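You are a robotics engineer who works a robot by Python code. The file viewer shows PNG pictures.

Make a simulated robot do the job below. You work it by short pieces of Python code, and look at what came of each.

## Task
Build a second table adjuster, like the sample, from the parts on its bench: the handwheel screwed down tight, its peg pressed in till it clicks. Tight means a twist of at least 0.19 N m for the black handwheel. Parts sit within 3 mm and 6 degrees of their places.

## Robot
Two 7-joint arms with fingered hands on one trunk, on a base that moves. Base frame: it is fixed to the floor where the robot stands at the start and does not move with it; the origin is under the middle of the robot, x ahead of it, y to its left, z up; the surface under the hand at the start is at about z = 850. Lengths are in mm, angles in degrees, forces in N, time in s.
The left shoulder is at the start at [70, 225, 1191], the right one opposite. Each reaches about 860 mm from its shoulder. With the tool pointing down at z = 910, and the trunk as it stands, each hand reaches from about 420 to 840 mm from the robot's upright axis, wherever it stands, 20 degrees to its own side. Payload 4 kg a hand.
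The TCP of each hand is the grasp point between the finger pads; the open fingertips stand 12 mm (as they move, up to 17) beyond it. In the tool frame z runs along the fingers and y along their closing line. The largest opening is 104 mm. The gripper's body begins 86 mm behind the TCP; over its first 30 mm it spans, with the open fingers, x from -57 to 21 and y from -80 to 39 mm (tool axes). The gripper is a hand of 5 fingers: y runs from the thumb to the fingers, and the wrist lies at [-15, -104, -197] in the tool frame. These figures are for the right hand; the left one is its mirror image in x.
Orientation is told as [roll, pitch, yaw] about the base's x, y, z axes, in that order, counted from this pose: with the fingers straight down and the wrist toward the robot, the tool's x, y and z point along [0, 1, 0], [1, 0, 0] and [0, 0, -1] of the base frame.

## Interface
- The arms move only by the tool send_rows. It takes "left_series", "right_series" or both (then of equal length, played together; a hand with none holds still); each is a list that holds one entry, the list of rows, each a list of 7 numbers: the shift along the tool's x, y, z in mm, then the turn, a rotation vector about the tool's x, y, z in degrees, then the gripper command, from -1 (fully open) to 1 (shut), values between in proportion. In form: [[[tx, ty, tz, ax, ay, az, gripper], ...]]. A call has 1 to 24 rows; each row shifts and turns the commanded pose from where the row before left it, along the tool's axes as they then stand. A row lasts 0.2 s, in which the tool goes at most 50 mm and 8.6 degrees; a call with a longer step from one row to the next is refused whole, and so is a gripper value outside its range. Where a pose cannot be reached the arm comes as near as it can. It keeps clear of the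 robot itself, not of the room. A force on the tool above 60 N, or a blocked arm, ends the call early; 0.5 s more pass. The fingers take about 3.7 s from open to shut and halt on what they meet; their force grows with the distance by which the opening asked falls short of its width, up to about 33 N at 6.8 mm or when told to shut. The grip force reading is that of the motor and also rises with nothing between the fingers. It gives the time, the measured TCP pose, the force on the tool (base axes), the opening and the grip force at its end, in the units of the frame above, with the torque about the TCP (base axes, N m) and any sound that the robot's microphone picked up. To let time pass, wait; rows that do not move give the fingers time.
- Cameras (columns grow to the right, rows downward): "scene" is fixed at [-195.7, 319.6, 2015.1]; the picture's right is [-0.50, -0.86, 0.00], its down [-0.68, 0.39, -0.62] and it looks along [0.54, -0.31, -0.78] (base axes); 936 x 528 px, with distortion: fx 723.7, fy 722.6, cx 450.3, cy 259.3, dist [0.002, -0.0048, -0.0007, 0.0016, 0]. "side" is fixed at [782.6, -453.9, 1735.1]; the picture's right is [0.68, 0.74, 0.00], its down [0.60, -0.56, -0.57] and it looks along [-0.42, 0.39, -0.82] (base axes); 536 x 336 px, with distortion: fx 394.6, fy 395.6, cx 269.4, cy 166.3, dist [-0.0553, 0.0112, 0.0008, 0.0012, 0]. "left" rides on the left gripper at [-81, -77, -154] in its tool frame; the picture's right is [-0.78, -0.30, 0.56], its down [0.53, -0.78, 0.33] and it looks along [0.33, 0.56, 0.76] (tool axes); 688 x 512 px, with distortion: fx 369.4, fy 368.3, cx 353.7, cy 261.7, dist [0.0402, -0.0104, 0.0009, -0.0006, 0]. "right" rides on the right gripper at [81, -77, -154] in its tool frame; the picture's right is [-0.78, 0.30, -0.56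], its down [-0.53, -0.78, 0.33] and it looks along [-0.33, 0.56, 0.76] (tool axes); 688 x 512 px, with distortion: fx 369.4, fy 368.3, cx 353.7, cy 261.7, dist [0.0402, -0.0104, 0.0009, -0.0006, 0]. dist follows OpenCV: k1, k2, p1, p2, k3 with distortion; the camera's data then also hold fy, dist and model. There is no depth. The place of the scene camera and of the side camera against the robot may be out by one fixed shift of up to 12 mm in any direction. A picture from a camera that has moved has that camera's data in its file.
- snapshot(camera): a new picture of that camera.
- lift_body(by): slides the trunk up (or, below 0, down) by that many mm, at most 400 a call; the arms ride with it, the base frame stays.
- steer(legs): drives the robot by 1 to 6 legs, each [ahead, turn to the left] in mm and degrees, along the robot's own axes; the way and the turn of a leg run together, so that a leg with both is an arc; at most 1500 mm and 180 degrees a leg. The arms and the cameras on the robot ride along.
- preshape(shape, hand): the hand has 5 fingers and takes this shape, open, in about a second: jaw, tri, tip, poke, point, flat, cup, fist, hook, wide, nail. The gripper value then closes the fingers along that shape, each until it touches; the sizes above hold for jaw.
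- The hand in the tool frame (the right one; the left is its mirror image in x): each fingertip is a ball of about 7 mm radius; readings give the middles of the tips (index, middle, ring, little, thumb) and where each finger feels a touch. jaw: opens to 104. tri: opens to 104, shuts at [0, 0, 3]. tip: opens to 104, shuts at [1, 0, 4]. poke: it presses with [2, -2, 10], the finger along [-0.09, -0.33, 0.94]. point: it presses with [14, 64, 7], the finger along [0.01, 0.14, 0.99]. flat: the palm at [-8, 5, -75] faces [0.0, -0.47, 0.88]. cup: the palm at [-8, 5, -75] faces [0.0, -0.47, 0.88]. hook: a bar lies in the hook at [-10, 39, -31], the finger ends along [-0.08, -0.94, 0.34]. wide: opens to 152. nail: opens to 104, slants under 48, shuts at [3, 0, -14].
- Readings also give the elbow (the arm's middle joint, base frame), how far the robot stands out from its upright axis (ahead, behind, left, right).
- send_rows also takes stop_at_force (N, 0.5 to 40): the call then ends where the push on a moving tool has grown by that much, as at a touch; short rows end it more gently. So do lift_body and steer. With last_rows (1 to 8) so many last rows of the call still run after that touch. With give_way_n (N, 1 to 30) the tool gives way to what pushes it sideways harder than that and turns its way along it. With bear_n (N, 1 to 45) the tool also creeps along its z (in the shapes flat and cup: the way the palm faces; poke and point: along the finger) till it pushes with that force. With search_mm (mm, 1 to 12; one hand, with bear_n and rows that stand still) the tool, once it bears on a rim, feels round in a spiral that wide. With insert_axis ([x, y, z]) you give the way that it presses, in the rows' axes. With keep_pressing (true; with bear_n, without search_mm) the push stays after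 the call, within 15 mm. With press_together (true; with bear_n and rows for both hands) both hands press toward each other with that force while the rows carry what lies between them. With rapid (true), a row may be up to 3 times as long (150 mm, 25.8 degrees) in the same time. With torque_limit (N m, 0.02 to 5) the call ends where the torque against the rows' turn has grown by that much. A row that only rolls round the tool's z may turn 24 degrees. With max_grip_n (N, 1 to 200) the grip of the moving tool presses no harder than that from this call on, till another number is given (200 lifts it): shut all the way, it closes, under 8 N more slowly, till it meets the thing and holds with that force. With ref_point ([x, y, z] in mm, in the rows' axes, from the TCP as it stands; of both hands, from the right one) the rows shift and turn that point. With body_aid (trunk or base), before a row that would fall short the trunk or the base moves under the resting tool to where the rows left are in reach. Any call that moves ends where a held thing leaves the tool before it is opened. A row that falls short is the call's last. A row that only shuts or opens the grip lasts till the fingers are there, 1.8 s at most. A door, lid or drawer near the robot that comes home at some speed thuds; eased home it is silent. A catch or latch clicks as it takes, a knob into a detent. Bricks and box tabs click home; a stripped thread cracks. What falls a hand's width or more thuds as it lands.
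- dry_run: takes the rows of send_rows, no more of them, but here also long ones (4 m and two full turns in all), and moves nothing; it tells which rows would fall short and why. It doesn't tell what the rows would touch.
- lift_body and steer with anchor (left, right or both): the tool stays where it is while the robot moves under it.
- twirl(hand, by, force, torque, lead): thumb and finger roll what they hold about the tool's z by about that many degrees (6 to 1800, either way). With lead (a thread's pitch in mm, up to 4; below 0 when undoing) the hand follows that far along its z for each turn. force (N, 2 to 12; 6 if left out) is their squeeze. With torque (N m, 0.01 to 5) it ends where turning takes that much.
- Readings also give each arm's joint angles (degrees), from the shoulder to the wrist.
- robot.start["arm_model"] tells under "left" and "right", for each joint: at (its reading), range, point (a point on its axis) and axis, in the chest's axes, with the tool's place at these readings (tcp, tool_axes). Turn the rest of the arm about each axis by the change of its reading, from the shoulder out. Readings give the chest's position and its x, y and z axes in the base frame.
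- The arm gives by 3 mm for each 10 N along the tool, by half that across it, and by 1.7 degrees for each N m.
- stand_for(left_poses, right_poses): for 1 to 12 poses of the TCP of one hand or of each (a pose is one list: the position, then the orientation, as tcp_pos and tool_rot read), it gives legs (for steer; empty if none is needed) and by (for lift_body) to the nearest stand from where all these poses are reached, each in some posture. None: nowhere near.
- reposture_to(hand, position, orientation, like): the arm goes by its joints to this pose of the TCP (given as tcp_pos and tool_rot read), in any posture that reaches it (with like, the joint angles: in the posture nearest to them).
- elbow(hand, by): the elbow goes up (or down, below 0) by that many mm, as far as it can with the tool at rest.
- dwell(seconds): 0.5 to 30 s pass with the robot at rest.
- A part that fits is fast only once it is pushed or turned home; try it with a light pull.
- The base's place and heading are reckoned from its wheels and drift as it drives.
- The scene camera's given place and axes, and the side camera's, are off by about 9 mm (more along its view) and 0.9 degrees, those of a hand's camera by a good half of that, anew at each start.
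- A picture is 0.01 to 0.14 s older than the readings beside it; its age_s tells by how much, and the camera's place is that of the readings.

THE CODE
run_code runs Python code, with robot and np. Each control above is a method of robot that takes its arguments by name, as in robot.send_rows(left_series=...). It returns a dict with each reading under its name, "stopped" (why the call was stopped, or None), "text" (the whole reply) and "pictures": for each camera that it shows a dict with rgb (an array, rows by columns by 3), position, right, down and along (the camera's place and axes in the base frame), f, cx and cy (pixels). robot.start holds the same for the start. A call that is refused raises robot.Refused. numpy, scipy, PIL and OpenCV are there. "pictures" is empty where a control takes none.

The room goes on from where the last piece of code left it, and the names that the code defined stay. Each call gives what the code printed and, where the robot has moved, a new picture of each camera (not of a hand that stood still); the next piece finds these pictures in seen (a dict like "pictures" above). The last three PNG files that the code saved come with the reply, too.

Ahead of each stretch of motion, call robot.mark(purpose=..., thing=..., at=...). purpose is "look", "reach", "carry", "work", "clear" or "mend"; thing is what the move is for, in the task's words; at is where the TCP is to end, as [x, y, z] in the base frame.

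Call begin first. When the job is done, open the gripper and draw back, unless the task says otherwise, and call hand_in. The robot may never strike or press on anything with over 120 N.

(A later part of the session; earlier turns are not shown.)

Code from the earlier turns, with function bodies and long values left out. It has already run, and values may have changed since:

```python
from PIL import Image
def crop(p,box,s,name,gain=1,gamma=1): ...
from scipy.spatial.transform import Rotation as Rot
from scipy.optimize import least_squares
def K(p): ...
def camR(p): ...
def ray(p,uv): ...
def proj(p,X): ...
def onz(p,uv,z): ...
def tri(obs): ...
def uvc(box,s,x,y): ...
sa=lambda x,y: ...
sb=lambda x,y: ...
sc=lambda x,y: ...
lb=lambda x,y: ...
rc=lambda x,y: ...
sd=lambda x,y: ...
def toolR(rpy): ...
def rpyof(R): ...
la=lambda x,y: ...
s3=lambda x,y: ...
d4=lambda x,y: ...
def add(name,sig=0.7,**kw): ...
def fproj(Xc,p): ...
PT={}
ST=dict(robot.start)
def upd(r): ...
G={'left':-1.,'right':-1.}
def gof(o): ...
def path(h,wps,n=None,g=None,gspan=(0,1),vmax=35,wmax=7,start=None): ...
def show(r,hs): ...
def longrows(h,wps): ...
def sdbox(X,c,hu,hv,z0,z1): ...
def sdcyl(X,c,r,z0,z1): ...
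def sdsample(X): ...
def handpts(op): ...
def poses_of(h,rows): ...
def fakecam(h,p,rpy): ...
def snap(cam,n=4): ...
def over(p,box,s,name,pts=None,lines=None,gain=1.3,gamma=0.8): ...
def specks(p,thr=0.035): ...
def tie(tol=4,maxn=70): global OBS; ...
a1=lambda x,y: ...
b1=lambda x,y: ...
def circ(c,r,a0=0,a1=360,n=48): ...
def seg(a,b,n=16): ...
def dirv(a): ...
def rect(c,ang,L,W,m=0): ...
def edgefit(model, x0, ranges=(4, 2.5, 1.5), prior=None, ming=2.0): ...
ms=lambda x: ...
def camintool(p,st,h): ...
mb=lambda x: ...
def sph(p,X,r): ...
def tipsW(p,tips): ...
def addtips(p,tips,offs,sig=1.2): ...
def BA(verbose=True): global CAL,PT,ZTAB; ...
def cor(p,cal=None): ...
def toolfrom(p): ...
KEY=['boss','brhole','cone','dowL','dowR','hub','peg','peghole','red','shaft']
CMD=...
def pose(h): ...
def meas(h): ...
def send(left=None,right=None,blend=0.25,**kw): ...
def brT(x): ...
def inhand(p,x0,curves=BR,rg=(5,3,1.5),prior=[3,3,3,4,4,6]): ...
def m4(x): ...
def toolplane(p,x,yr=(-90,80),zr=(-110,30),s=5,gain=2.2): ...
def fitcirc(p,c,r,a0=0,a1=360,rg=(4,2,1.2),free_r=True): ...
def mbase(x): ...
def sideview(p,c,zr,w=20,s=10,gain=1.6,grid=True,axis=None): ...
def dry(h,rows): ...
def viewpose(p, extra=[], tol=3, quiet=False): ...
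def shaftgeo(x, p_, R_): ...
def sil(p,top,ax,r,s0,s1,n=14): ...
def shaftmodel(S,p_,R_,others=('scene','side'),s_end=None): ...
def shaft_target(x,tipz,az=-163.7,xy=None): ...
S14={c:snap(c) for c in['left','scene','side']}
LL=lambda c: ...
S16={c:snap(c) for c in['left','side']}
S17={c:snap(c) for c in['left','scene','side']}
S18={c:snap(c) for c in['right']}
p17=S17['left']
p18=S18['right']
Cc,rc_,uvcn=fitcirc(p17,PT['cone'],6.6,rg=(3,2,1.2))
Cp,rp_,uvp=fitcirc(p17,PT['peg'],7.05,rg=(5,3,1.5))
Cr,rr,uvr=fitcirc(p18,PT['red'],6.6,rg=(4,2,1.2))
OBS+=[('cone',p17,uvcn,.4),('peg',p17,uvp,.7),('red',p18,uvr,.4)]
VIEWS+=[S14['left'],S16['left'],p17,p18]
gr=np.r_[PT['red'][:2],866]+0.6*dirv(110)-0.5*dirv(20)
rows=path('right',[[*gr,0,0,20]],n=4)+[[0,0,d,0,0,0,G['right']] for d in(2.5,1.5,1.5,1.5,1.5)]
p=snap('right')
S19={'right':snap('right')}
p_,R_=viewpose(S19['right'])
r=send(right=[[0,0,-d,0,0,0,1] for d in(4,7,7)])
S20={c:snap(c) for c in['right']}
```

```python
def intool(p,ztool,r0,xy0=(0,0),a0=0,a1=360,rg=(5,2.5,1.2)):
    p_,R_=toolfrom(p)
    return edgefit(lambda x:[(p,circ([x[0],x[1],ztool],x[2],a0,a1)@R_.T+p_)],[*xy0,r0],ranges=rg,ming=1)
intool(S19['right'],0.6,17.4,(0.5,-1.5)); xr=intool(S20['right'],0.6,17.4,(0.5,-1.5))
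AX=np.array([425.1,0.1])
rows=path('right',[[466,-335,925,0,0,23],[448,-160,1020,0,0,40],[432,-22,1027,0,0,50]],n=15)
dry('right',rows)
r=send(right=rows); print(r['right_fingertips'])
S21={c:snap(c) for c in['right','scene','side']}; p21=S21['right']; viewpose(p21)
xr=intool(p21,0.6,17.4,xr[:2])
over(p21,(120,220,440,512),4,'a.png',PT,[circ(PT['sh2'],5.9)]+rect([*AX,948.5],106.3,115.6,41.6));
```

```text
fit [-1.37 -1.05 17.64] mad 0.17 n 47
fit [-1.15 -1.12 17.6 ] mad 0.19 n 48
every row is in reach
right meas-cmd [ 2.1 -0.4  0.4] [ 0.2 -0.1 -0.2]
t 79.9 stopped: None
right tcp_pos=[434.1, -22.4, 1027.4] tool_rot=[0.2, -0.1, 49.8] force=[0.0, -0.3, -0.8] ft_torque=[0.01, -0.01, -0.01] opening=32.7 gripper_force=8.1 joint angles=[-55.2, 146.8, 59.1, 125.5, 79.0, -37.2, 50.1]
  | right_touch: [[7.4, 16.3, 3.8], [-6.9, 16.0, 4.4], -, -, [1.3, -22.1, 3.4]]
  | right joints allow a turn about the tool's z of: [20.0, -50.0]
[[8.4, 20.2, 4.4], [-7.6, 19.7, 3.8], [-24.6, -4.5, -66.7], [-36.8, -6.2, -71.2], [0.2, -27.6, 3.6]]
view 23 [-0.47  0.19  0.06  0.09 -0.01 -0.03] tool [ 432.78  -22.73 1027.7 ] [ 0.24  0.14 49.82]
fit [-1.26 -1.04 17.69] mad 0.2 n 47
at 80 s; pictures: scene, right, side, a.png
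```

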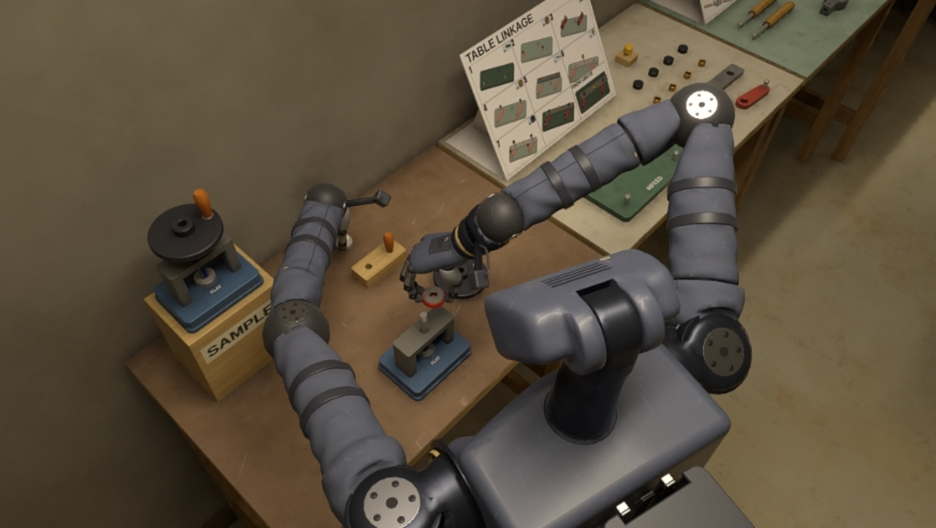

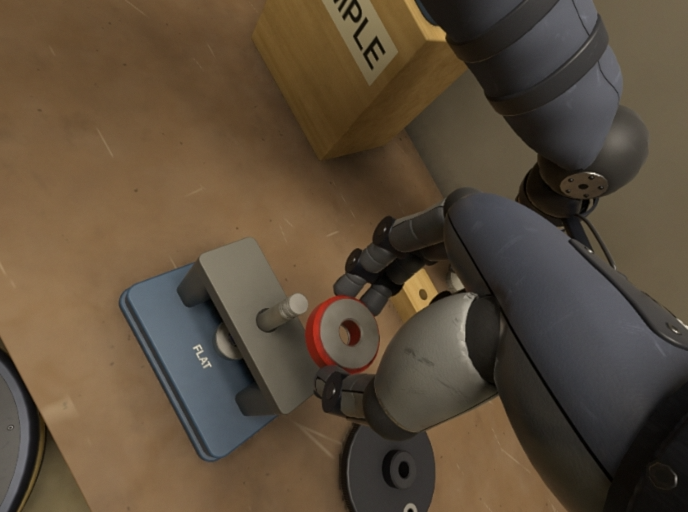

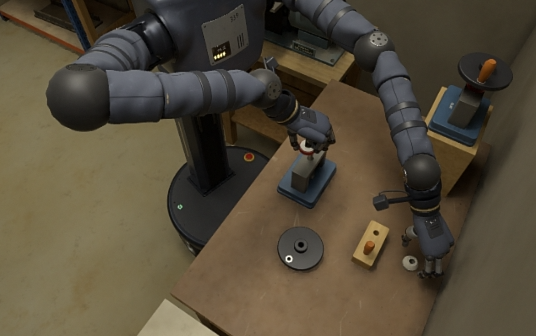

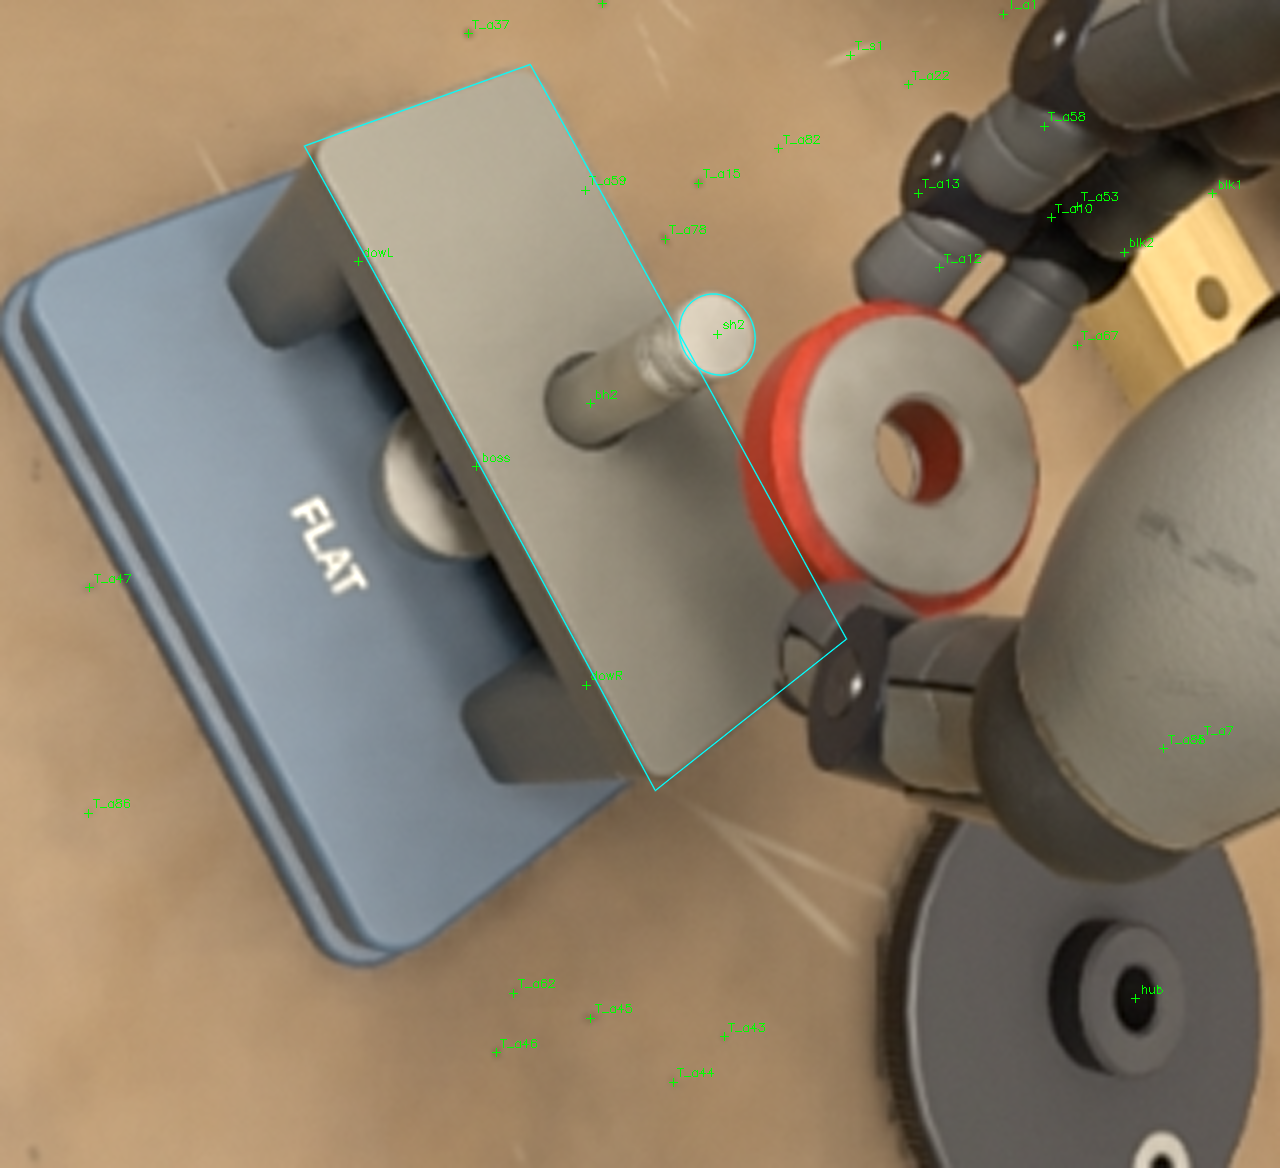

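```python
C,r_,uv=fitcirc(p21,PT['sh2'],5.9,rg=(1.5,1)); OBS.append(('sh2',p21,uv,.3))
C,r_,uv=fitcirc(p21,PT['hub'],6.6,rg=(1.5,1)); OBS.append(('hub',p21,uv,.4))
p_,R_=toolfrom(p21); X=R_@np.r_[xr[:2],.6]+p_
OBS.append(('ring21',p21,proj(cor(p21),X),.3))
C,r_,uv=fitcirc(S21['scene'],X,17.5,rg=(1.5,1)); OBS.append(('ring21',S21['scene'],uv,.3))
addtips(p18,[[8.1, 38.3, 4.4], [-10.0, 37.8, 3.7]],{}) 
VIEWS+=[p21]; tie(3,90); BA(['bh2','sh2','ring21','hub'])
p_,R_=toolfrom(p21); rin=R_.T@(PT['ring21']-p_); print(p_,rpyof(R_),rin); CMD['right']=(p_,rpyof(R_))
tg=np.r_[PT['sh2'][:2],1015]-toolR([0,0,50])@np.r_[rin[:2],0]; print(tg)
rows=path('right',[[tg[0]+1,tg[1]-3,1021,0,0,50],[*tg,0,0,50]],n=5)+[[0,0,d,0,0,0,1] for d in[2,2,2,3,4]+[5]*7+[3,3,3]]
dry('right',rows)
```

```text
fit [424.33  -0.15   5.85] mad 0.09 n 51
fit [ 553.37 -153.01    6.63] mad 0.1 n 50
fit [433.2  -24.64  17.98] mad 0.19 n 48
specks [31, 35, 26, 17, 14, 30, 28, 18, 18, 24, 45, 38, 20, 39, 39] ties 90 [30, 34, 23, 15, 12, 28, 25, 14, 16, 19, 36, 30, 14, 25, 29]
cost 63.9 n 655 zt 848.53 0.81
scene [ 4.25 -1.3  -0.25  0.11  0.27  0.06] [3.81 3.25 2.67 0.14 0.16 0.11]
side [-4.44 -0.35 -6.92 -0.11 -0.17 -0.3 ] [3.94 4.13 2.12 0.25 0.23 0.13]
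left [ 0.27 -2.92  9.71  0.37 -0.21  0.46] [0.31 0.33 0.63 0.07 0.07 0.08]
right [ 1.56 -0.15  0.27 -0.32 -0.1   0.07] [0.48 0.47 0.78 0.1  0.1  0.1 ]
 view left [-0.17  0.74  0.18  0.01 -0.04  0.02]
 view left [ 0.97 -0.23 -0.54 -0.06  0.03  0.02]
 view left [-0.44 -0.75 -0.19  0.04 -0.02 -0.04]
bh2 [425.14   0.19 948.41] [0.87 0.82 1.43]
hub [ 553.48 -153.08  878.1 ] [0.68 0.46 0.92]
ring21 [ 432.73  -24.44 1027.53] [1.52 0.45 2.21]
sh2 [424.5   -0.16 997.22] [0.69 0.48 1.23]
  outlier left T_a72 [-0.31 -1.14]
[ 432.77  -22.82 1027.79] [ 0.23  0.15 49.81] [-1.02 -1.26  0.26]
[ 424.53    1.46 1015.  ]
right hand would fall short: row 5, 9, 12, 14, 16, 19 (row 5: joint 1, 2 at its end (1 is at the shoulder); short by 6.0 mm and 0.0 degrees; another posture of the arm reaches the last pose; with body_aid the robot looks for a place from which the rows are in reach)
at 80 s; pictures: scene, side
```

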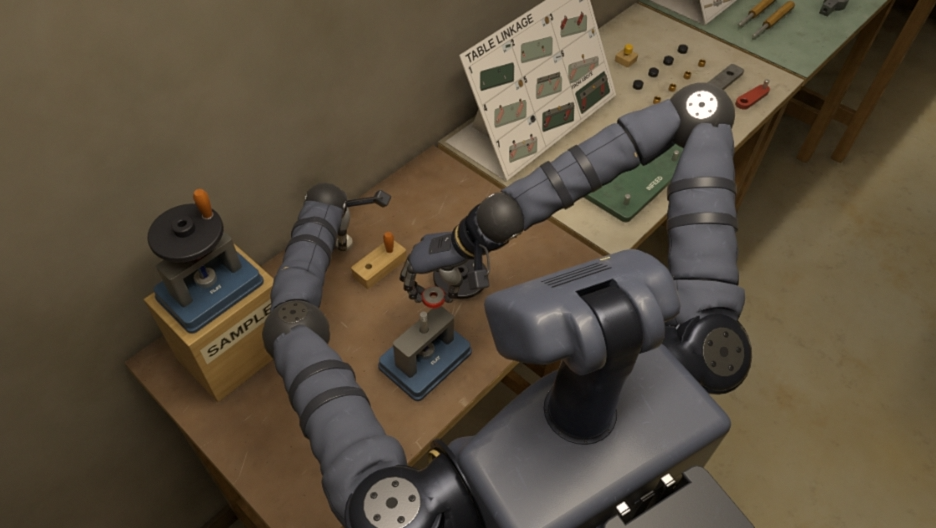

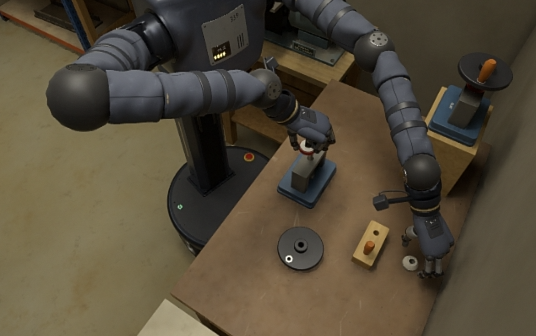

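```python
print(ST['right_elbow'],ST['chest position'],ST['chest axes'])
for yw in(25,35,42,58,65,72,80,90):
    tg=np.r_[PT['sh2'][:2],1015]-toolR([0,0,yw])@np.r_[rin[:2],0]
    rows=path('right',[[tg[0]+1,tg[1]-3,1021,0,0,yw-.1*(yw-50)],[*tg,0,0,yw]],n=7)+[[0,0,d,0,0,0,1] for d in[2,2,2,3,4]+[5]*7+[3,3,3]]
    print(yw,end=' '); dry('right',rows)
```

```text
[309.9, -391.5, 1344.8] [-0.4, 0.1, 1189.8] [[1.0, 0.0, -0.0007], [0.0, 1.0, 0.0002], [0.0007, -0.0002, 1.0]]
25 right hand would fall short: row 4, 5, 6, 7, 12, 15, 18, 21 (row 4: joint 1, 2 at its end (1 is at the shoulder); short by 4.0 mm and 2.0 degrees; another posture of the arm reaches the last pose; with body_aid the robot looks for a place from which the rows are in reach)
35 right hand would fall short: row 5, 6, 7, 12, 15, 18, 21 (row 5: joint 1, 2 at its end (1 is at the shoulder); short by 5.0 mm and 2.0 degrees; another posture of the arm reaches the last pose; with body_aid the robot looks for a place from which the rows are in reach)
42 right hand would fall short: row 5, 6, 8, 13, 15, 17, 20 (row 5: joint 1, 2 at its end (1 is at the shoulder); short by 4.0 mm and 1.0 degrees; another posture of the arm reaches the last pose; with body_aid the robot looks for a place from which the rows are in reach)
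58 right hand would fall short: row 12, 14, 17, 20 (row 12: joint 1, 2 at its end (1 is at the shoulder); short by 5.0 mm and 0.0 degrees; another posture of the arm reaches the last pose; with body_aid the robot looks for a place from which the rows are in reach)
65 right hand would fall short: row 13, 15, 17, 20 (row 13: joint 1, 2 at its end (1 is at the shoulder); short by 5.0 mm and 0.0 degrees; another posture of the arm reaches the last pose; with body_aid the robot looks for a place from which the rows are in reach)
72 right hand would fall short: row 13, 15, 17, 19, 22 (row 13: joint 1, 2 at its end (1 is at the shoulder); short by 5.0 mm and 0.0 degrees; another posture of the arm reaches the last pose; with body_aid the robot looks for a place from which the rows are in reach)
80 right hand would fall short: row 12, 14, 17, 19, 22 (row 12: joint 1, 2 at its end (1 is at the shoulder); short by 5.0 mm and 0.0 degrees; another posture of the arm reaches the last pose; with body_aid the robot looks for a place from which the rows are in reach)
90 right hand would fall short: row 7, 12, 14, 17, 20 (row 7: joint 1, 2 at its end (1 is at the shoulder); short by 5.0 mm and 2.0 degrees; another posture of the arm reaches the last pose; with body_aid the robot looks for a place from which the rows are in reach)
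at 80 s; pictures: scene, side
```

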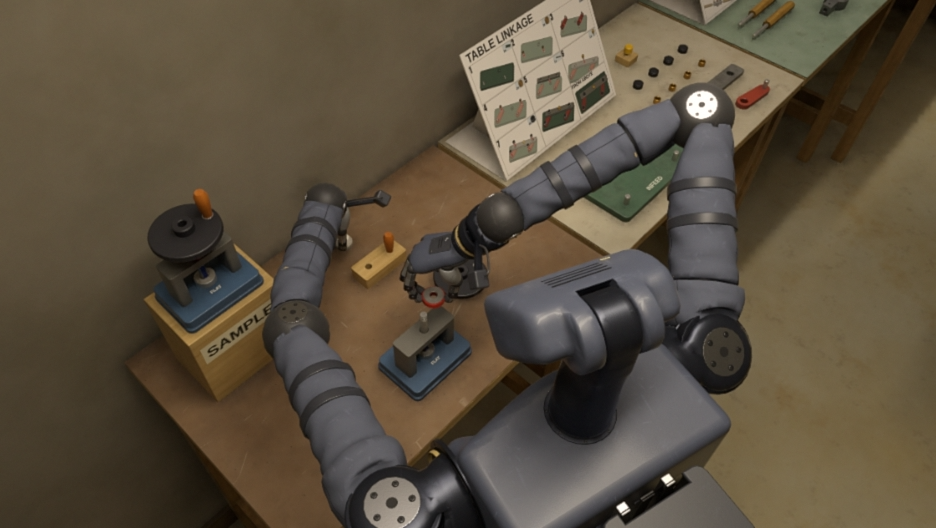

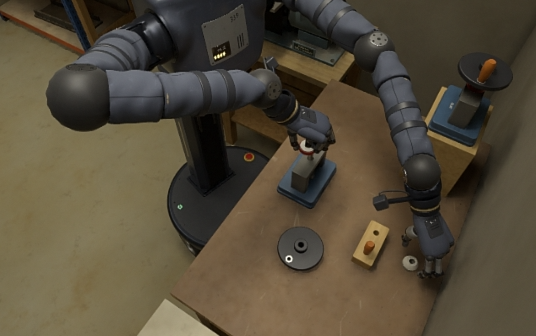

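```python
AM=robot.start['arm_model']
def fk(h,q):
    m=AM[h]; R=np.eye(3); t=np.zeros(3); pts=[]
    for i in range(7):
        pt=np.array(m['point'][i]); pts.append(R@pt+t); Ri=Rot.from_rotvec(np.array(m['axis'][i])*np.radians(q[i]-m['at'][i])).as_matrix()
        t=t+R@(pt-Ri@pt); R=R@Ri
    return R@np.array(m['tcp'])+t,R@np.array(m['tool_axes']).T,np.array(pts)
def ik(h,p,rpy,q0,cz,margin=0):
    rg=np.array(AM[h]['range']); lo,hi=rg[:,0]+margin,rg[:,1]-margin; Rt=toolR(rpy); pt=np.array(p)-[0,0,cz]
    def f(q):
        a,R,_=fk(h,q); return np.r_[a-pt,3*np.degrees(Rot.from_matrix(R@Rt.T).as_rotvec()),.002*(q-q0)]
    s=least_squares(f,np.clip(q0,lo+.01,hi-.01),bounds=(lo,hi)); return s.x,np.linalg.norm(s.fun[:6])
q0=np.array(ST['right_joint angles']); print(fk('right',q0)[0]+[0,0,1190],ST['left_elbow'])
for dz in(-60,-90,-120):
    for yw in(50,60,70):
        o=[ik('right',[424.5,1.5,z],[0,0,yw],q0,1190+dz,0.5) for z in(1030,1000,960)]
        print(dz,yw,[round(e,1) for q,e in o],o[0][0].round(),o[-1][0].round())
```

```text
[ 432.19  -22.4  1028.64] [395.8, 216.7, 1139.9]
-60 50 [np.float64(0.0), np.float64(0.0), np.float64(4.6)] [-59. 146.  76. 123.  88. -51.  45.] [-65. 146.  69. 126.  73. -45.  53.]
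-60 60 [np.float64(0.0), np.float64(0.0), np.float64(0.6)] [-55. 146.  70. 120.  99. -43.  27.] [-65. 146.  69. 123.  82. -41.  36.]
-60 70 [np.float64(0.0), np.float64(0.0), np.float64(0.0)] [-61. 145.  76. 117. 106. -46.  11.] [-65. 146.  67. 120.  94. -37.  16.]
-90 50 [np.float64(0.0), np.float64(0.0), np.float64(0.0)] [-55. 146.  77. 121.  95. -52.  41.] [-65. 146.  75. 125.  79. -50.  49.]
-90 60 [np.float64(0.0), np.float64(0.0), np.float64(0.0)] [-54. 146.  74. 118. 104. -47.  24.] [-61. 146.  69. 122.  89. -41.  33.]
-90 70 [np.float64(0.0), np.float64(0.0), np.float64(0.0)] [-60. 145.  79. 115. 110. -50.   9.] [-63. 146.  70. 119. 100. -40.  13.]
-120 50 [np.float64(0.0), np.float64(0.0), np.float64(0.0)] [-53. 146.  79. 118. 100. -54.  38.] [-60. 146.  76. 123.  86. -50.  46.]
-120 60 [np.float64(0.0), np.float64(0.0), np.float64(0.0)] [-53. 146.  78. 116. 108. -51.  22.] [-57. 146.  70. 121.  97. -42.  29.]
-120 70 [np.float64(0.0), np.float64(0.0), np.float64(0.0)] [-59. 145.  83. 113. 113. -54.   8.] [-62. 145.  74. 118. 104. -44.  11.]
at 80 s; pictures: none, as the robot has not moved
```

```python
r=upd(robot.lift_body(by=-110,anchor='both')); show(r,['left','right']); print(r['left_elbow'],r['chest position'])
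S22={c:snap(c) for c in['right','left']}
for h in('left','right'):
    p_,R_=viewpose(S22[h],tol=4); CMD[h]=(p_,rpyof(R_))
C,r_,uv=fitcirc(S22['right'],PT['sh2'],5.9,rg=(2,1)); xr=intool(S22['right'],0.26,17.6,rin[:2])
for yw in(50,56,62,70):
    tg=np.r_[PT['sh2'][:2],1015]-toolR([0,0,yw])@np.r_[rin[:2],0]
    rows=path('right',[[tg[0]+1,tg[1]-3,1021,0,0,yw-.1*(yw-50)],[*tg,0,0,yw]],n=7)+[[0,0,d,0,0,0,1] for d in[2,2,2,3,4]+[5]*7+[3,3,3]]
    print(yw,end=' '); dry('right',rows)
```

```text
t 82.1 stopped: None
left tcp_pos=[752.8, 11.9, 892.0] tool_rot=[0.0, -0.1, -20.2] force=[0.5, 0.3, -0.2] ft_torque=[-0.02, 0.01, 0.0] opening=59.2 gripper_force=0.1 joint angles=[92.4, 4.6, -93.5, 41.6, 81.8, -54.3, 20.8]
right tcp_pos=[432.8, -22.5, 1028.6] tool_rot=[0.2, -0.1, 49.7] force=[0.5, 0.8, -1.7] ft_torque=[0.0, -0.03, 0.03] opening=32.7 gripper_force=8.2 joint angles=[-45.8, 144.2, 68.9, 119.2, 104.9, -47.3, 32.9]
  | right_touch: [[7.7, 15.7, 4.0], [-7.0, 15.8, 4.2], -, -, [1.0, -21.6, 3.2]]
[399.1, 230.7, 1090.3] [0.5, -0.2, 1079.3]
view 14 [ 0.43 -1.1  -0.03 -0.    0.05 -0.04] tool [754.02  12.   891.04] [ -0.03  -0.02 -20.1 ]
view 28 [-0.88  0.37  1.31  0.01  0.01  0.05] tool [ 432.61  -22.96 1028.97] [ 0.29  0.08 49.75]
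fit [424.51  -0.18   5.84] mad 0.1 n 51
fit [-0.73 -1.28 17.65] mad 0.17 n 46
50 every row is in reach
56 every row is in reach
62 every row is in reach
70 every row is in reach
at 82 s; pictures: scene, side
```

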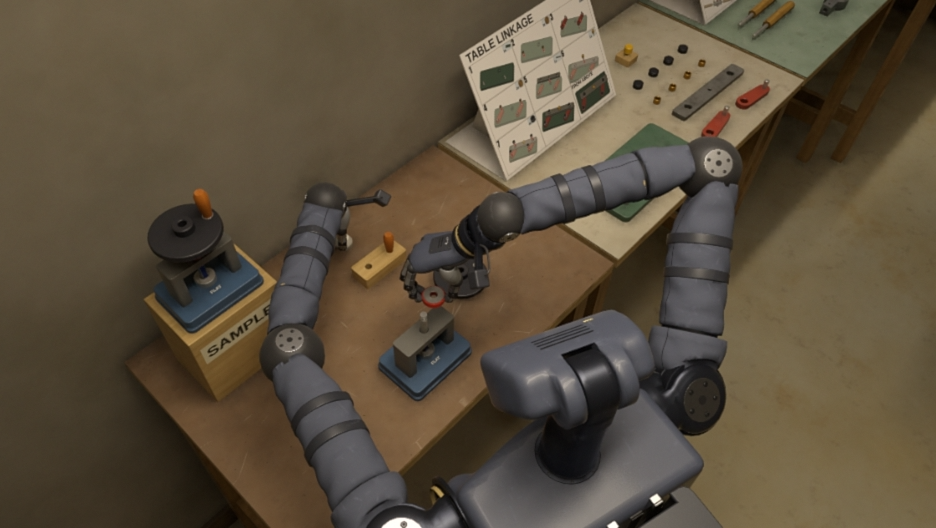

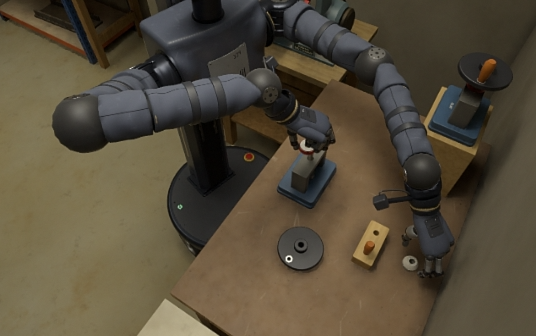

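```python
yw=55; rin=np.array([-0.8,-1.3,.26])
tg=np.r_[424.7,-0.1,1014]-toolR([0,0,yw])@np.r_[rin[:2],0]
r=send(right=path('right',[[tg[0]+1.5,tg[1]-4,1021,0,0,yw-.5],[*tg,0,0,yw]],n=5))
S23={c:snap(c) for c in['right']}; p_,R_=viewpose(S23['right']); xr=intool(S23['right'],0.26,17.6,rin[:2]); print('ring',R_@np.r_[xr[:2],13]+p_)
xbb=edgefit(lambda x:[(S23['right'],c) for c in [rect([x[0],x[1],948.4],106.3,115.6,41.6,6)[i] for i in(1,3)]],[*AX],ranges=(2,1.2),ming=1)
xbb=edgefit(lambda x:[(S22['right'],c) for c in [rect([x[0],x[1],948.4],106.3,115.6,41.6,6)[i] for i in(1,3)]],[*AX],ranges=(2,1.2),ming=1)
over(S23['right'],(260,250,420,410),6,'a.png',None,[circ(PT['sh2'],5.9)]);
```

```text
right meas-cmd [-0.29  0.98  0.  ] [-0.3 -0.2  0. ]
t 83.6 stopped: None
right tcp_pos=[424.5, 2.4, 1014.0] tool_rot=[-0.3, -0.2, 55.0] force=[0.4, 0.1, 0.2] ft_torque=[0.01, -0.01, -0.01] opening=32.7 gripper_force=8.6 joint angles=[-51.9, 146.8, 73.5, 119.2, 100.9, -47.7, 32.7]
  | right_touch: [[8.1, 16.7, 4.1], [-6.8, 14.7, 3.4], -, -, [0.9, -22.6, 2.8]]
  | right joints allow a turn about the tool's z of: [10.0, -30.0]
view 21 [ 0.42  0.06 -0.34  0.   -0.01  0.03] tool [ 424.26    2.12 1013.63] [-0.22  0.04 54.98]
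fit [-0.79 -1.25 17.65] mad 0.2 n 45
ring [ 424.22    0.61 1000.63]
fit [425.37   0.29] mad 0.2 n 32
fit [425.3    0.15] mad 0.11 n 32
at 84 s; pictures: scene, right, side, a.png
```

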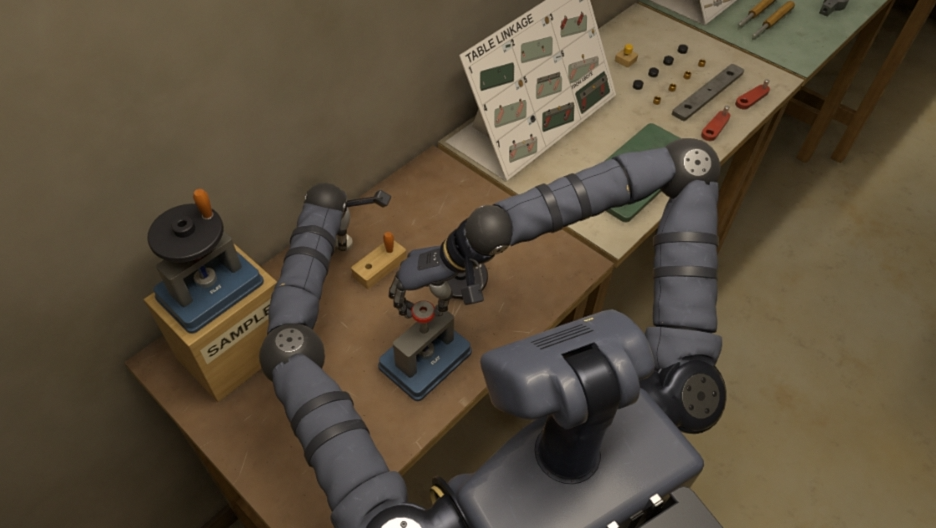

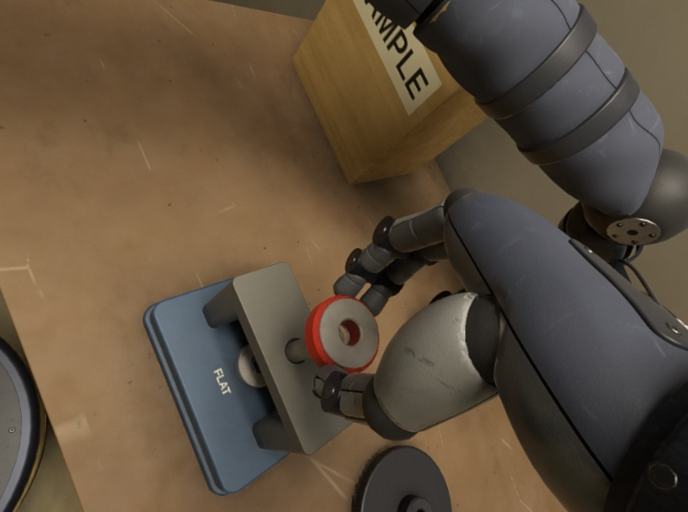

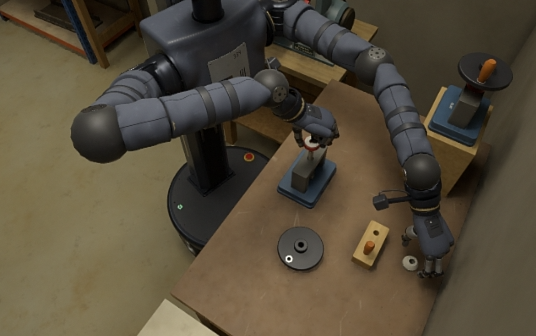

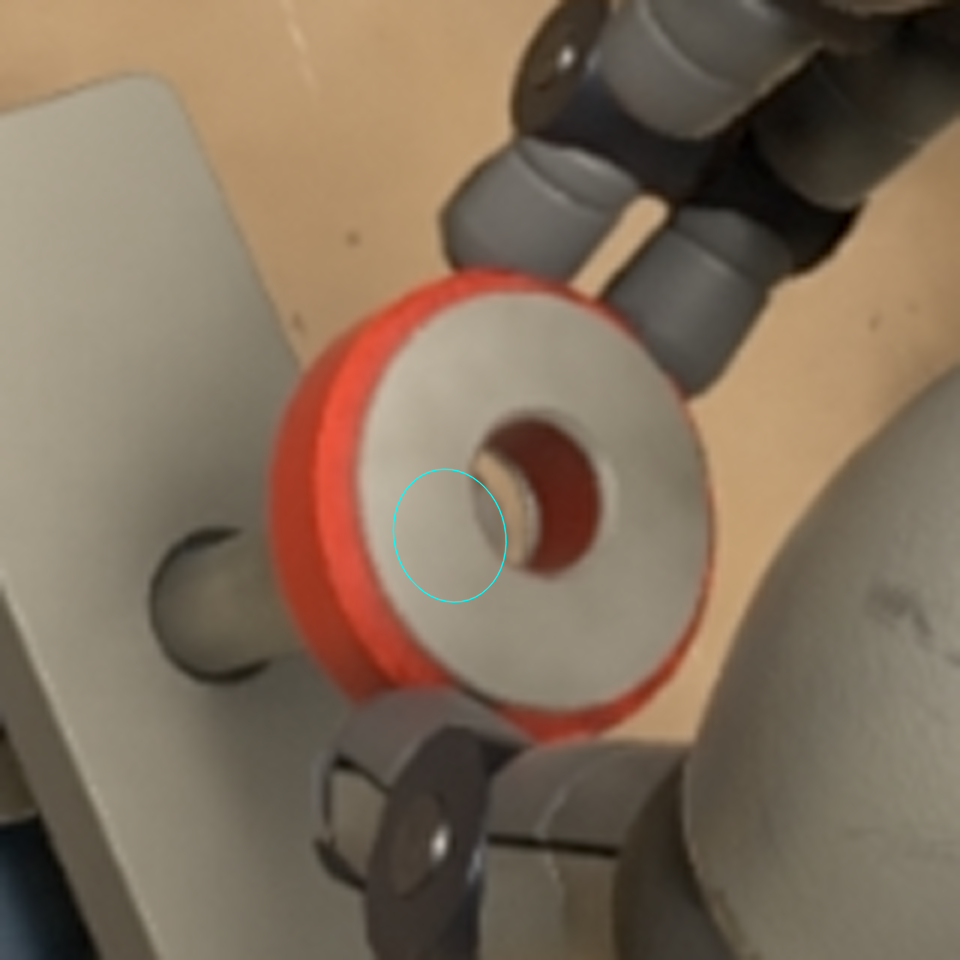

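```python
CMD['right']=(p_,rpyof(R_))
rp=rpyof(R_); tg=p_+[0.35,-0.7,-1.5]; dn=R_.T@np.array([0.012,0.004,-1])
rows=path('right',[[*tg,*rp]],n=1)+[[*(d*dn),0,0,0,1] for d in[1.5,1.5,2,3,4]+[5]*7+[3,2,2,2]]
r=send(right=rows,stop_at_force=3.5)
S24={c:snap(c) for c in['right']}; p_,R_=viewpose(S24['right']); xr=intool(S24['right'],0.26,17.6,rin[:2]); print('ring',R_@np.r_[xr[:2],13]+p_)
over(S24['right'],(260,250,420,410),6,'a.png',None,[circ(PT['sh2'],5.9)]);
```

```text
right meas-cmd [1.72 0.05 6.07] [-0.08 -0.24  0.02]
t 87.2 stopped: stopped in row 16 (right hand): the force on the tool changed by as much as was asked; the commanded pose now lies on the row's line, as far along as the tool got
right tcp_pos=[427.0, 1.7, 962.2] tool_rot=[-0.3, -0.2, 55.0] force=[0.5, 0.1, -0.6] ft_torque=[-0.01, -0.01, 0.01] opening=32.5 gripper_force=8.2 joint angles=[-58.4, 146.8, 71.5, 122.1, 89.4, -45.1, 38.7]
  | right_touch: [[8.1, 16.0, 4.6], [-6.9, 16.0, 4.5], -, -, [0.9, -21.6, 3.3]]
  | right joints allow a turn about the tool's z of: [10.0, -40.0]
  | stopped in row 16 (right hand): the force on the tool changed by as much as was asked; the commanded pose now lies on the row's line, as far along as the tool got
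view 17 [-0.41 -0.43  0.46  0.03  0.05  0.08] tool [426.14   1.37 962.62] [-0.24 -0.08 54.96]
fit [-0.87 -0.99 17.57] mad 0.12 n 46
ring [426.34   0.04 949.62]
at 87 s; pictures: scene, right, side, a.png
```

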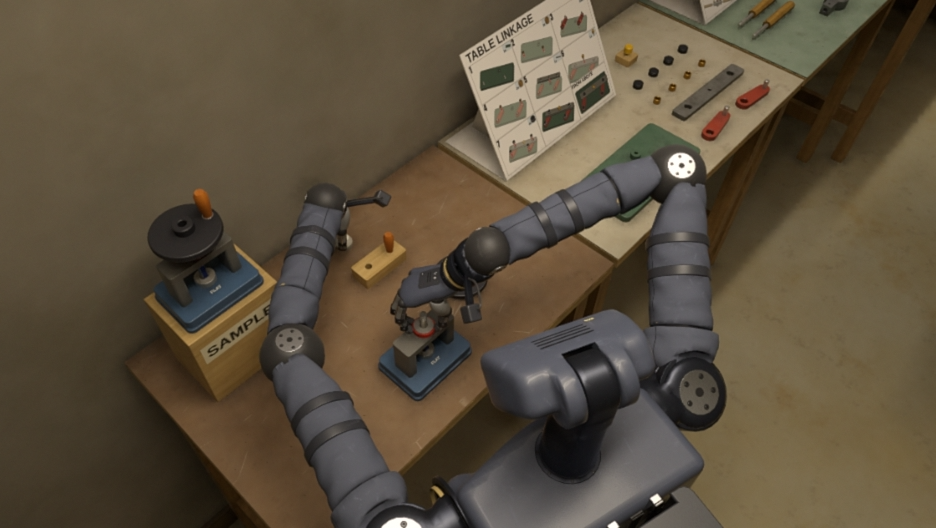

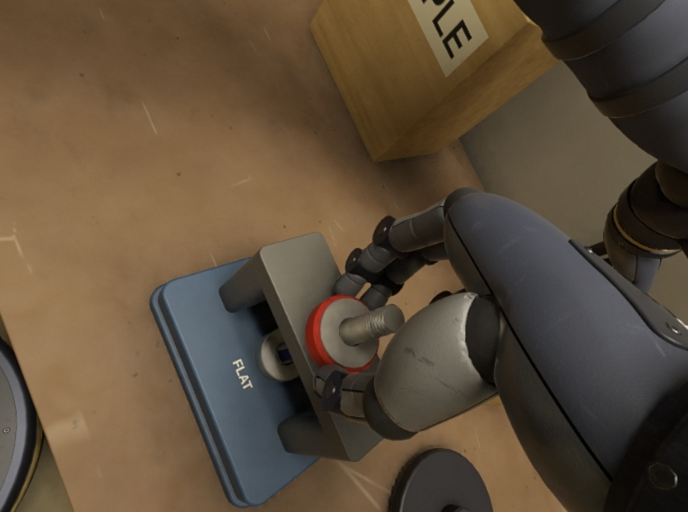

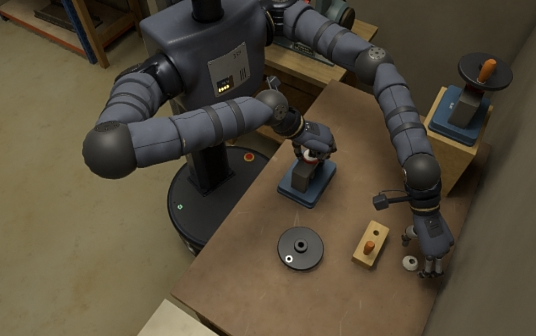

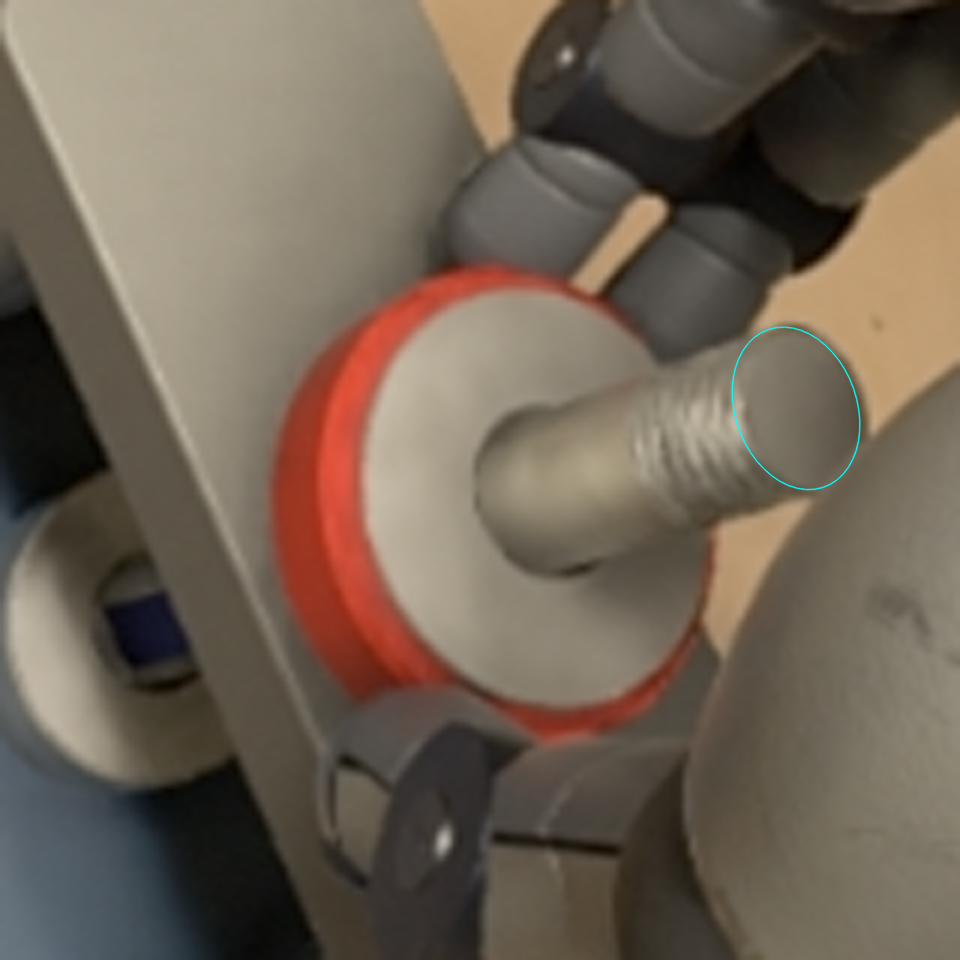

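```python
CMD['right']=(p_,rpyof(R_))
G['right']=gof(60)
park=[390,-300,930,0,-32,62]
rows_r=path('right',[[426,0,1000,0,0,55],[424,-20,1024,0,0,56],[410,-150,1005,0,-14,59],park],n=14)
dry('right',rows_r)
fc=fakecam('right',park[:3],park[3:]); print(fc['position'],proj(fc,[[425,0,985],[425,0,1060],[425,0,876],[553,-153,870]]))
for yw in(-20,-45):
    dry('left',longrows('left',[[754,12,861,0,0,-20],[750,12,900,0,0,-20],[640,20,1000,0,0,-20],[425,0,1025,0,0,-20],[425,0,975,0,0,-20],[425,0,1025,0,0,-20],[553,-153,920,0,0,yw],[553,-153,875,0,0,yw],[540,-140,1000,0,0,yw],[425,0,1040,0,0,yw],[425,0,1008,0,0,yw],[425,0,1008,0,0,yw-45],[425,0,1050,0,0,yw],[670,-54,960,0,0,-20],[670,-54,915,0,0,-20],[425,41,1070,0,0,-20],[384,0,1070,0,0,-20]]))
```

```text
every row is in reach
[ 249.71 -392.16 1019.94] [[289.7   66.53]
 [334.98  -4.71]
 [234.3  152.53]
 [362.43 276.69]]
left hand would fall short: row 7, 8, 9, 10 (row 7: the arm would meet the other arm; short by 158.0 mm and 0.0 degrees; another posture of the arm reaches the last pose; with body_aid the robot looks for a place from which the rows are in reach)
left hand would fall short: row 7, 8, 9 (row 7: the arm would meet the other arm; short by 132.0 mm and 15.0 degrees; another posture of the arm reaches the last pose; with body_aid the robot looks for a place from which the rows are in reach)
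at 87 s; pictures: scene, side
```

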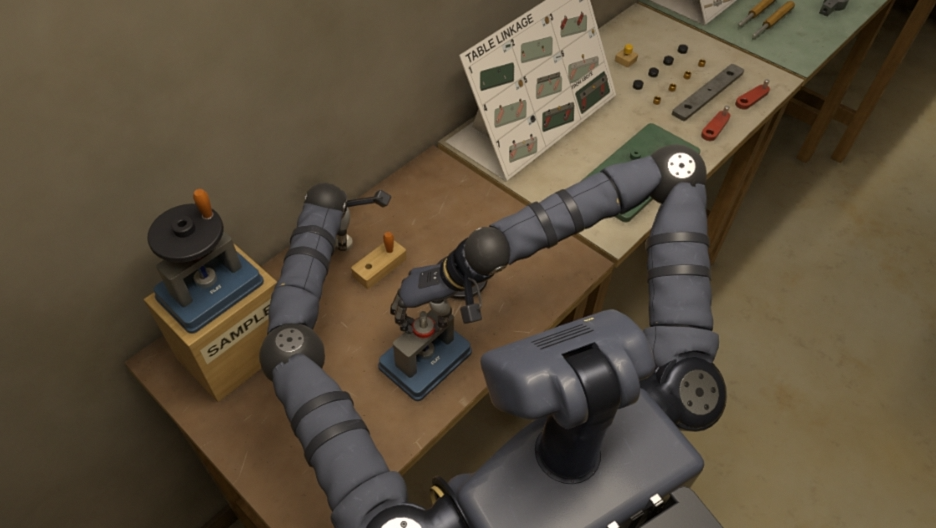

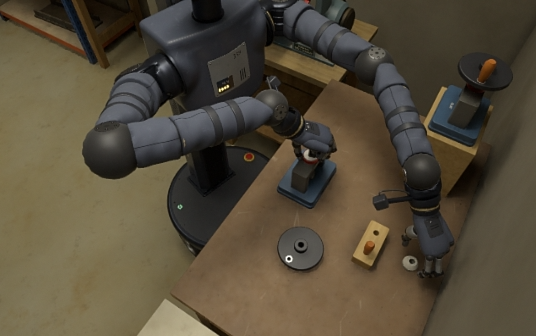

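```python
park=[392,-300,922,0,-32,72]
rows_r=path('right',[[426,0,1000,0,0,55],[424,-20,1024,0,0,56],[410,-150,1005,0,-14,63],park],n=14)
d=robot.dry_run(right_series=[rows_r])['text']; print(d)
fc=fakecam('right',park[:3],park[3:]); print(fc['position'],proj(fc,[[425,0,985],[425,0,1060],[425,0,876],[553,-153,870]]))
if d.startswith('every'):
    robot.mark(purpose='clear',thing='red bearing',at=park[:3])
    r=send(right=[[0,0,0,0,0,0,gof(60)]])
    if r['right_opening']>50:
        r=send(right=rows_r)
        S25={c:snap(c) for c in['right','left','scene','side']}
        crop(S25['right'],(180,0,480,260),4,'a.png',1.3,.8);
```

```text
every row is in reach
right fingertips at the last pose, as now bent (base frame): [[391.0, -278.0, 929.0], [406.0, -284.0, 929.0], [405.0, -344.0, 975.0], [415.0, -352.0, 979.0], [387.0, -320.0, 905.0]]
[ 269.85 -415.12 1011.94] [[332.85  92.16]
 [378.11  27.9 ]
 [277.06 170.66]
 [390.92 295.09]]
right meas-cmd [ 0.86  0.33 -0.52] [-0.06 -0.12  0.04]
t 88.9 stopped: None
right tcp_pos=[427.0, 1.7, 962.1] tool_rot=[-0.3, -0.2, 55.0] force=[0.2, -0.3, 0.4] ft_torque=[0.01, 0.04, 0.03] opening=59.1 gripper_force=0.0 joint angles=[-58.4, 146.8, 71.5, 122.2, 89.5, -45.1, 38.7]
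  | left_mean force: [-0.06, -0.13, 0.04]
  | right_mean force: [-0.18, 0.07, 0.03]
  | right joints allow a turn about the tool's z of: [10.0, -40.0]
right meas-cmd [ 1.02 -1.09 -0.47] [-0.37 -0.28  0.28]
t 92.1 stopped: None
right tcp_pos=[393.3, -301.0, 921.3] tool_rot=[-0.4, -32.3, 72.3] force=[0.2, -0.1, 0.2] ft_torque=[0.02, 0.02, 0.04] opening=59.4 gripper_force=0.1 joint angles=[-43.0, 77.7, 41.4, 113.4, 145.8, -59.9, -75.9]
  | right joints allow a turn about the tool's z of: [100.0, -130.0]
at 92 s; pictures: scene, right, side, a.png
```

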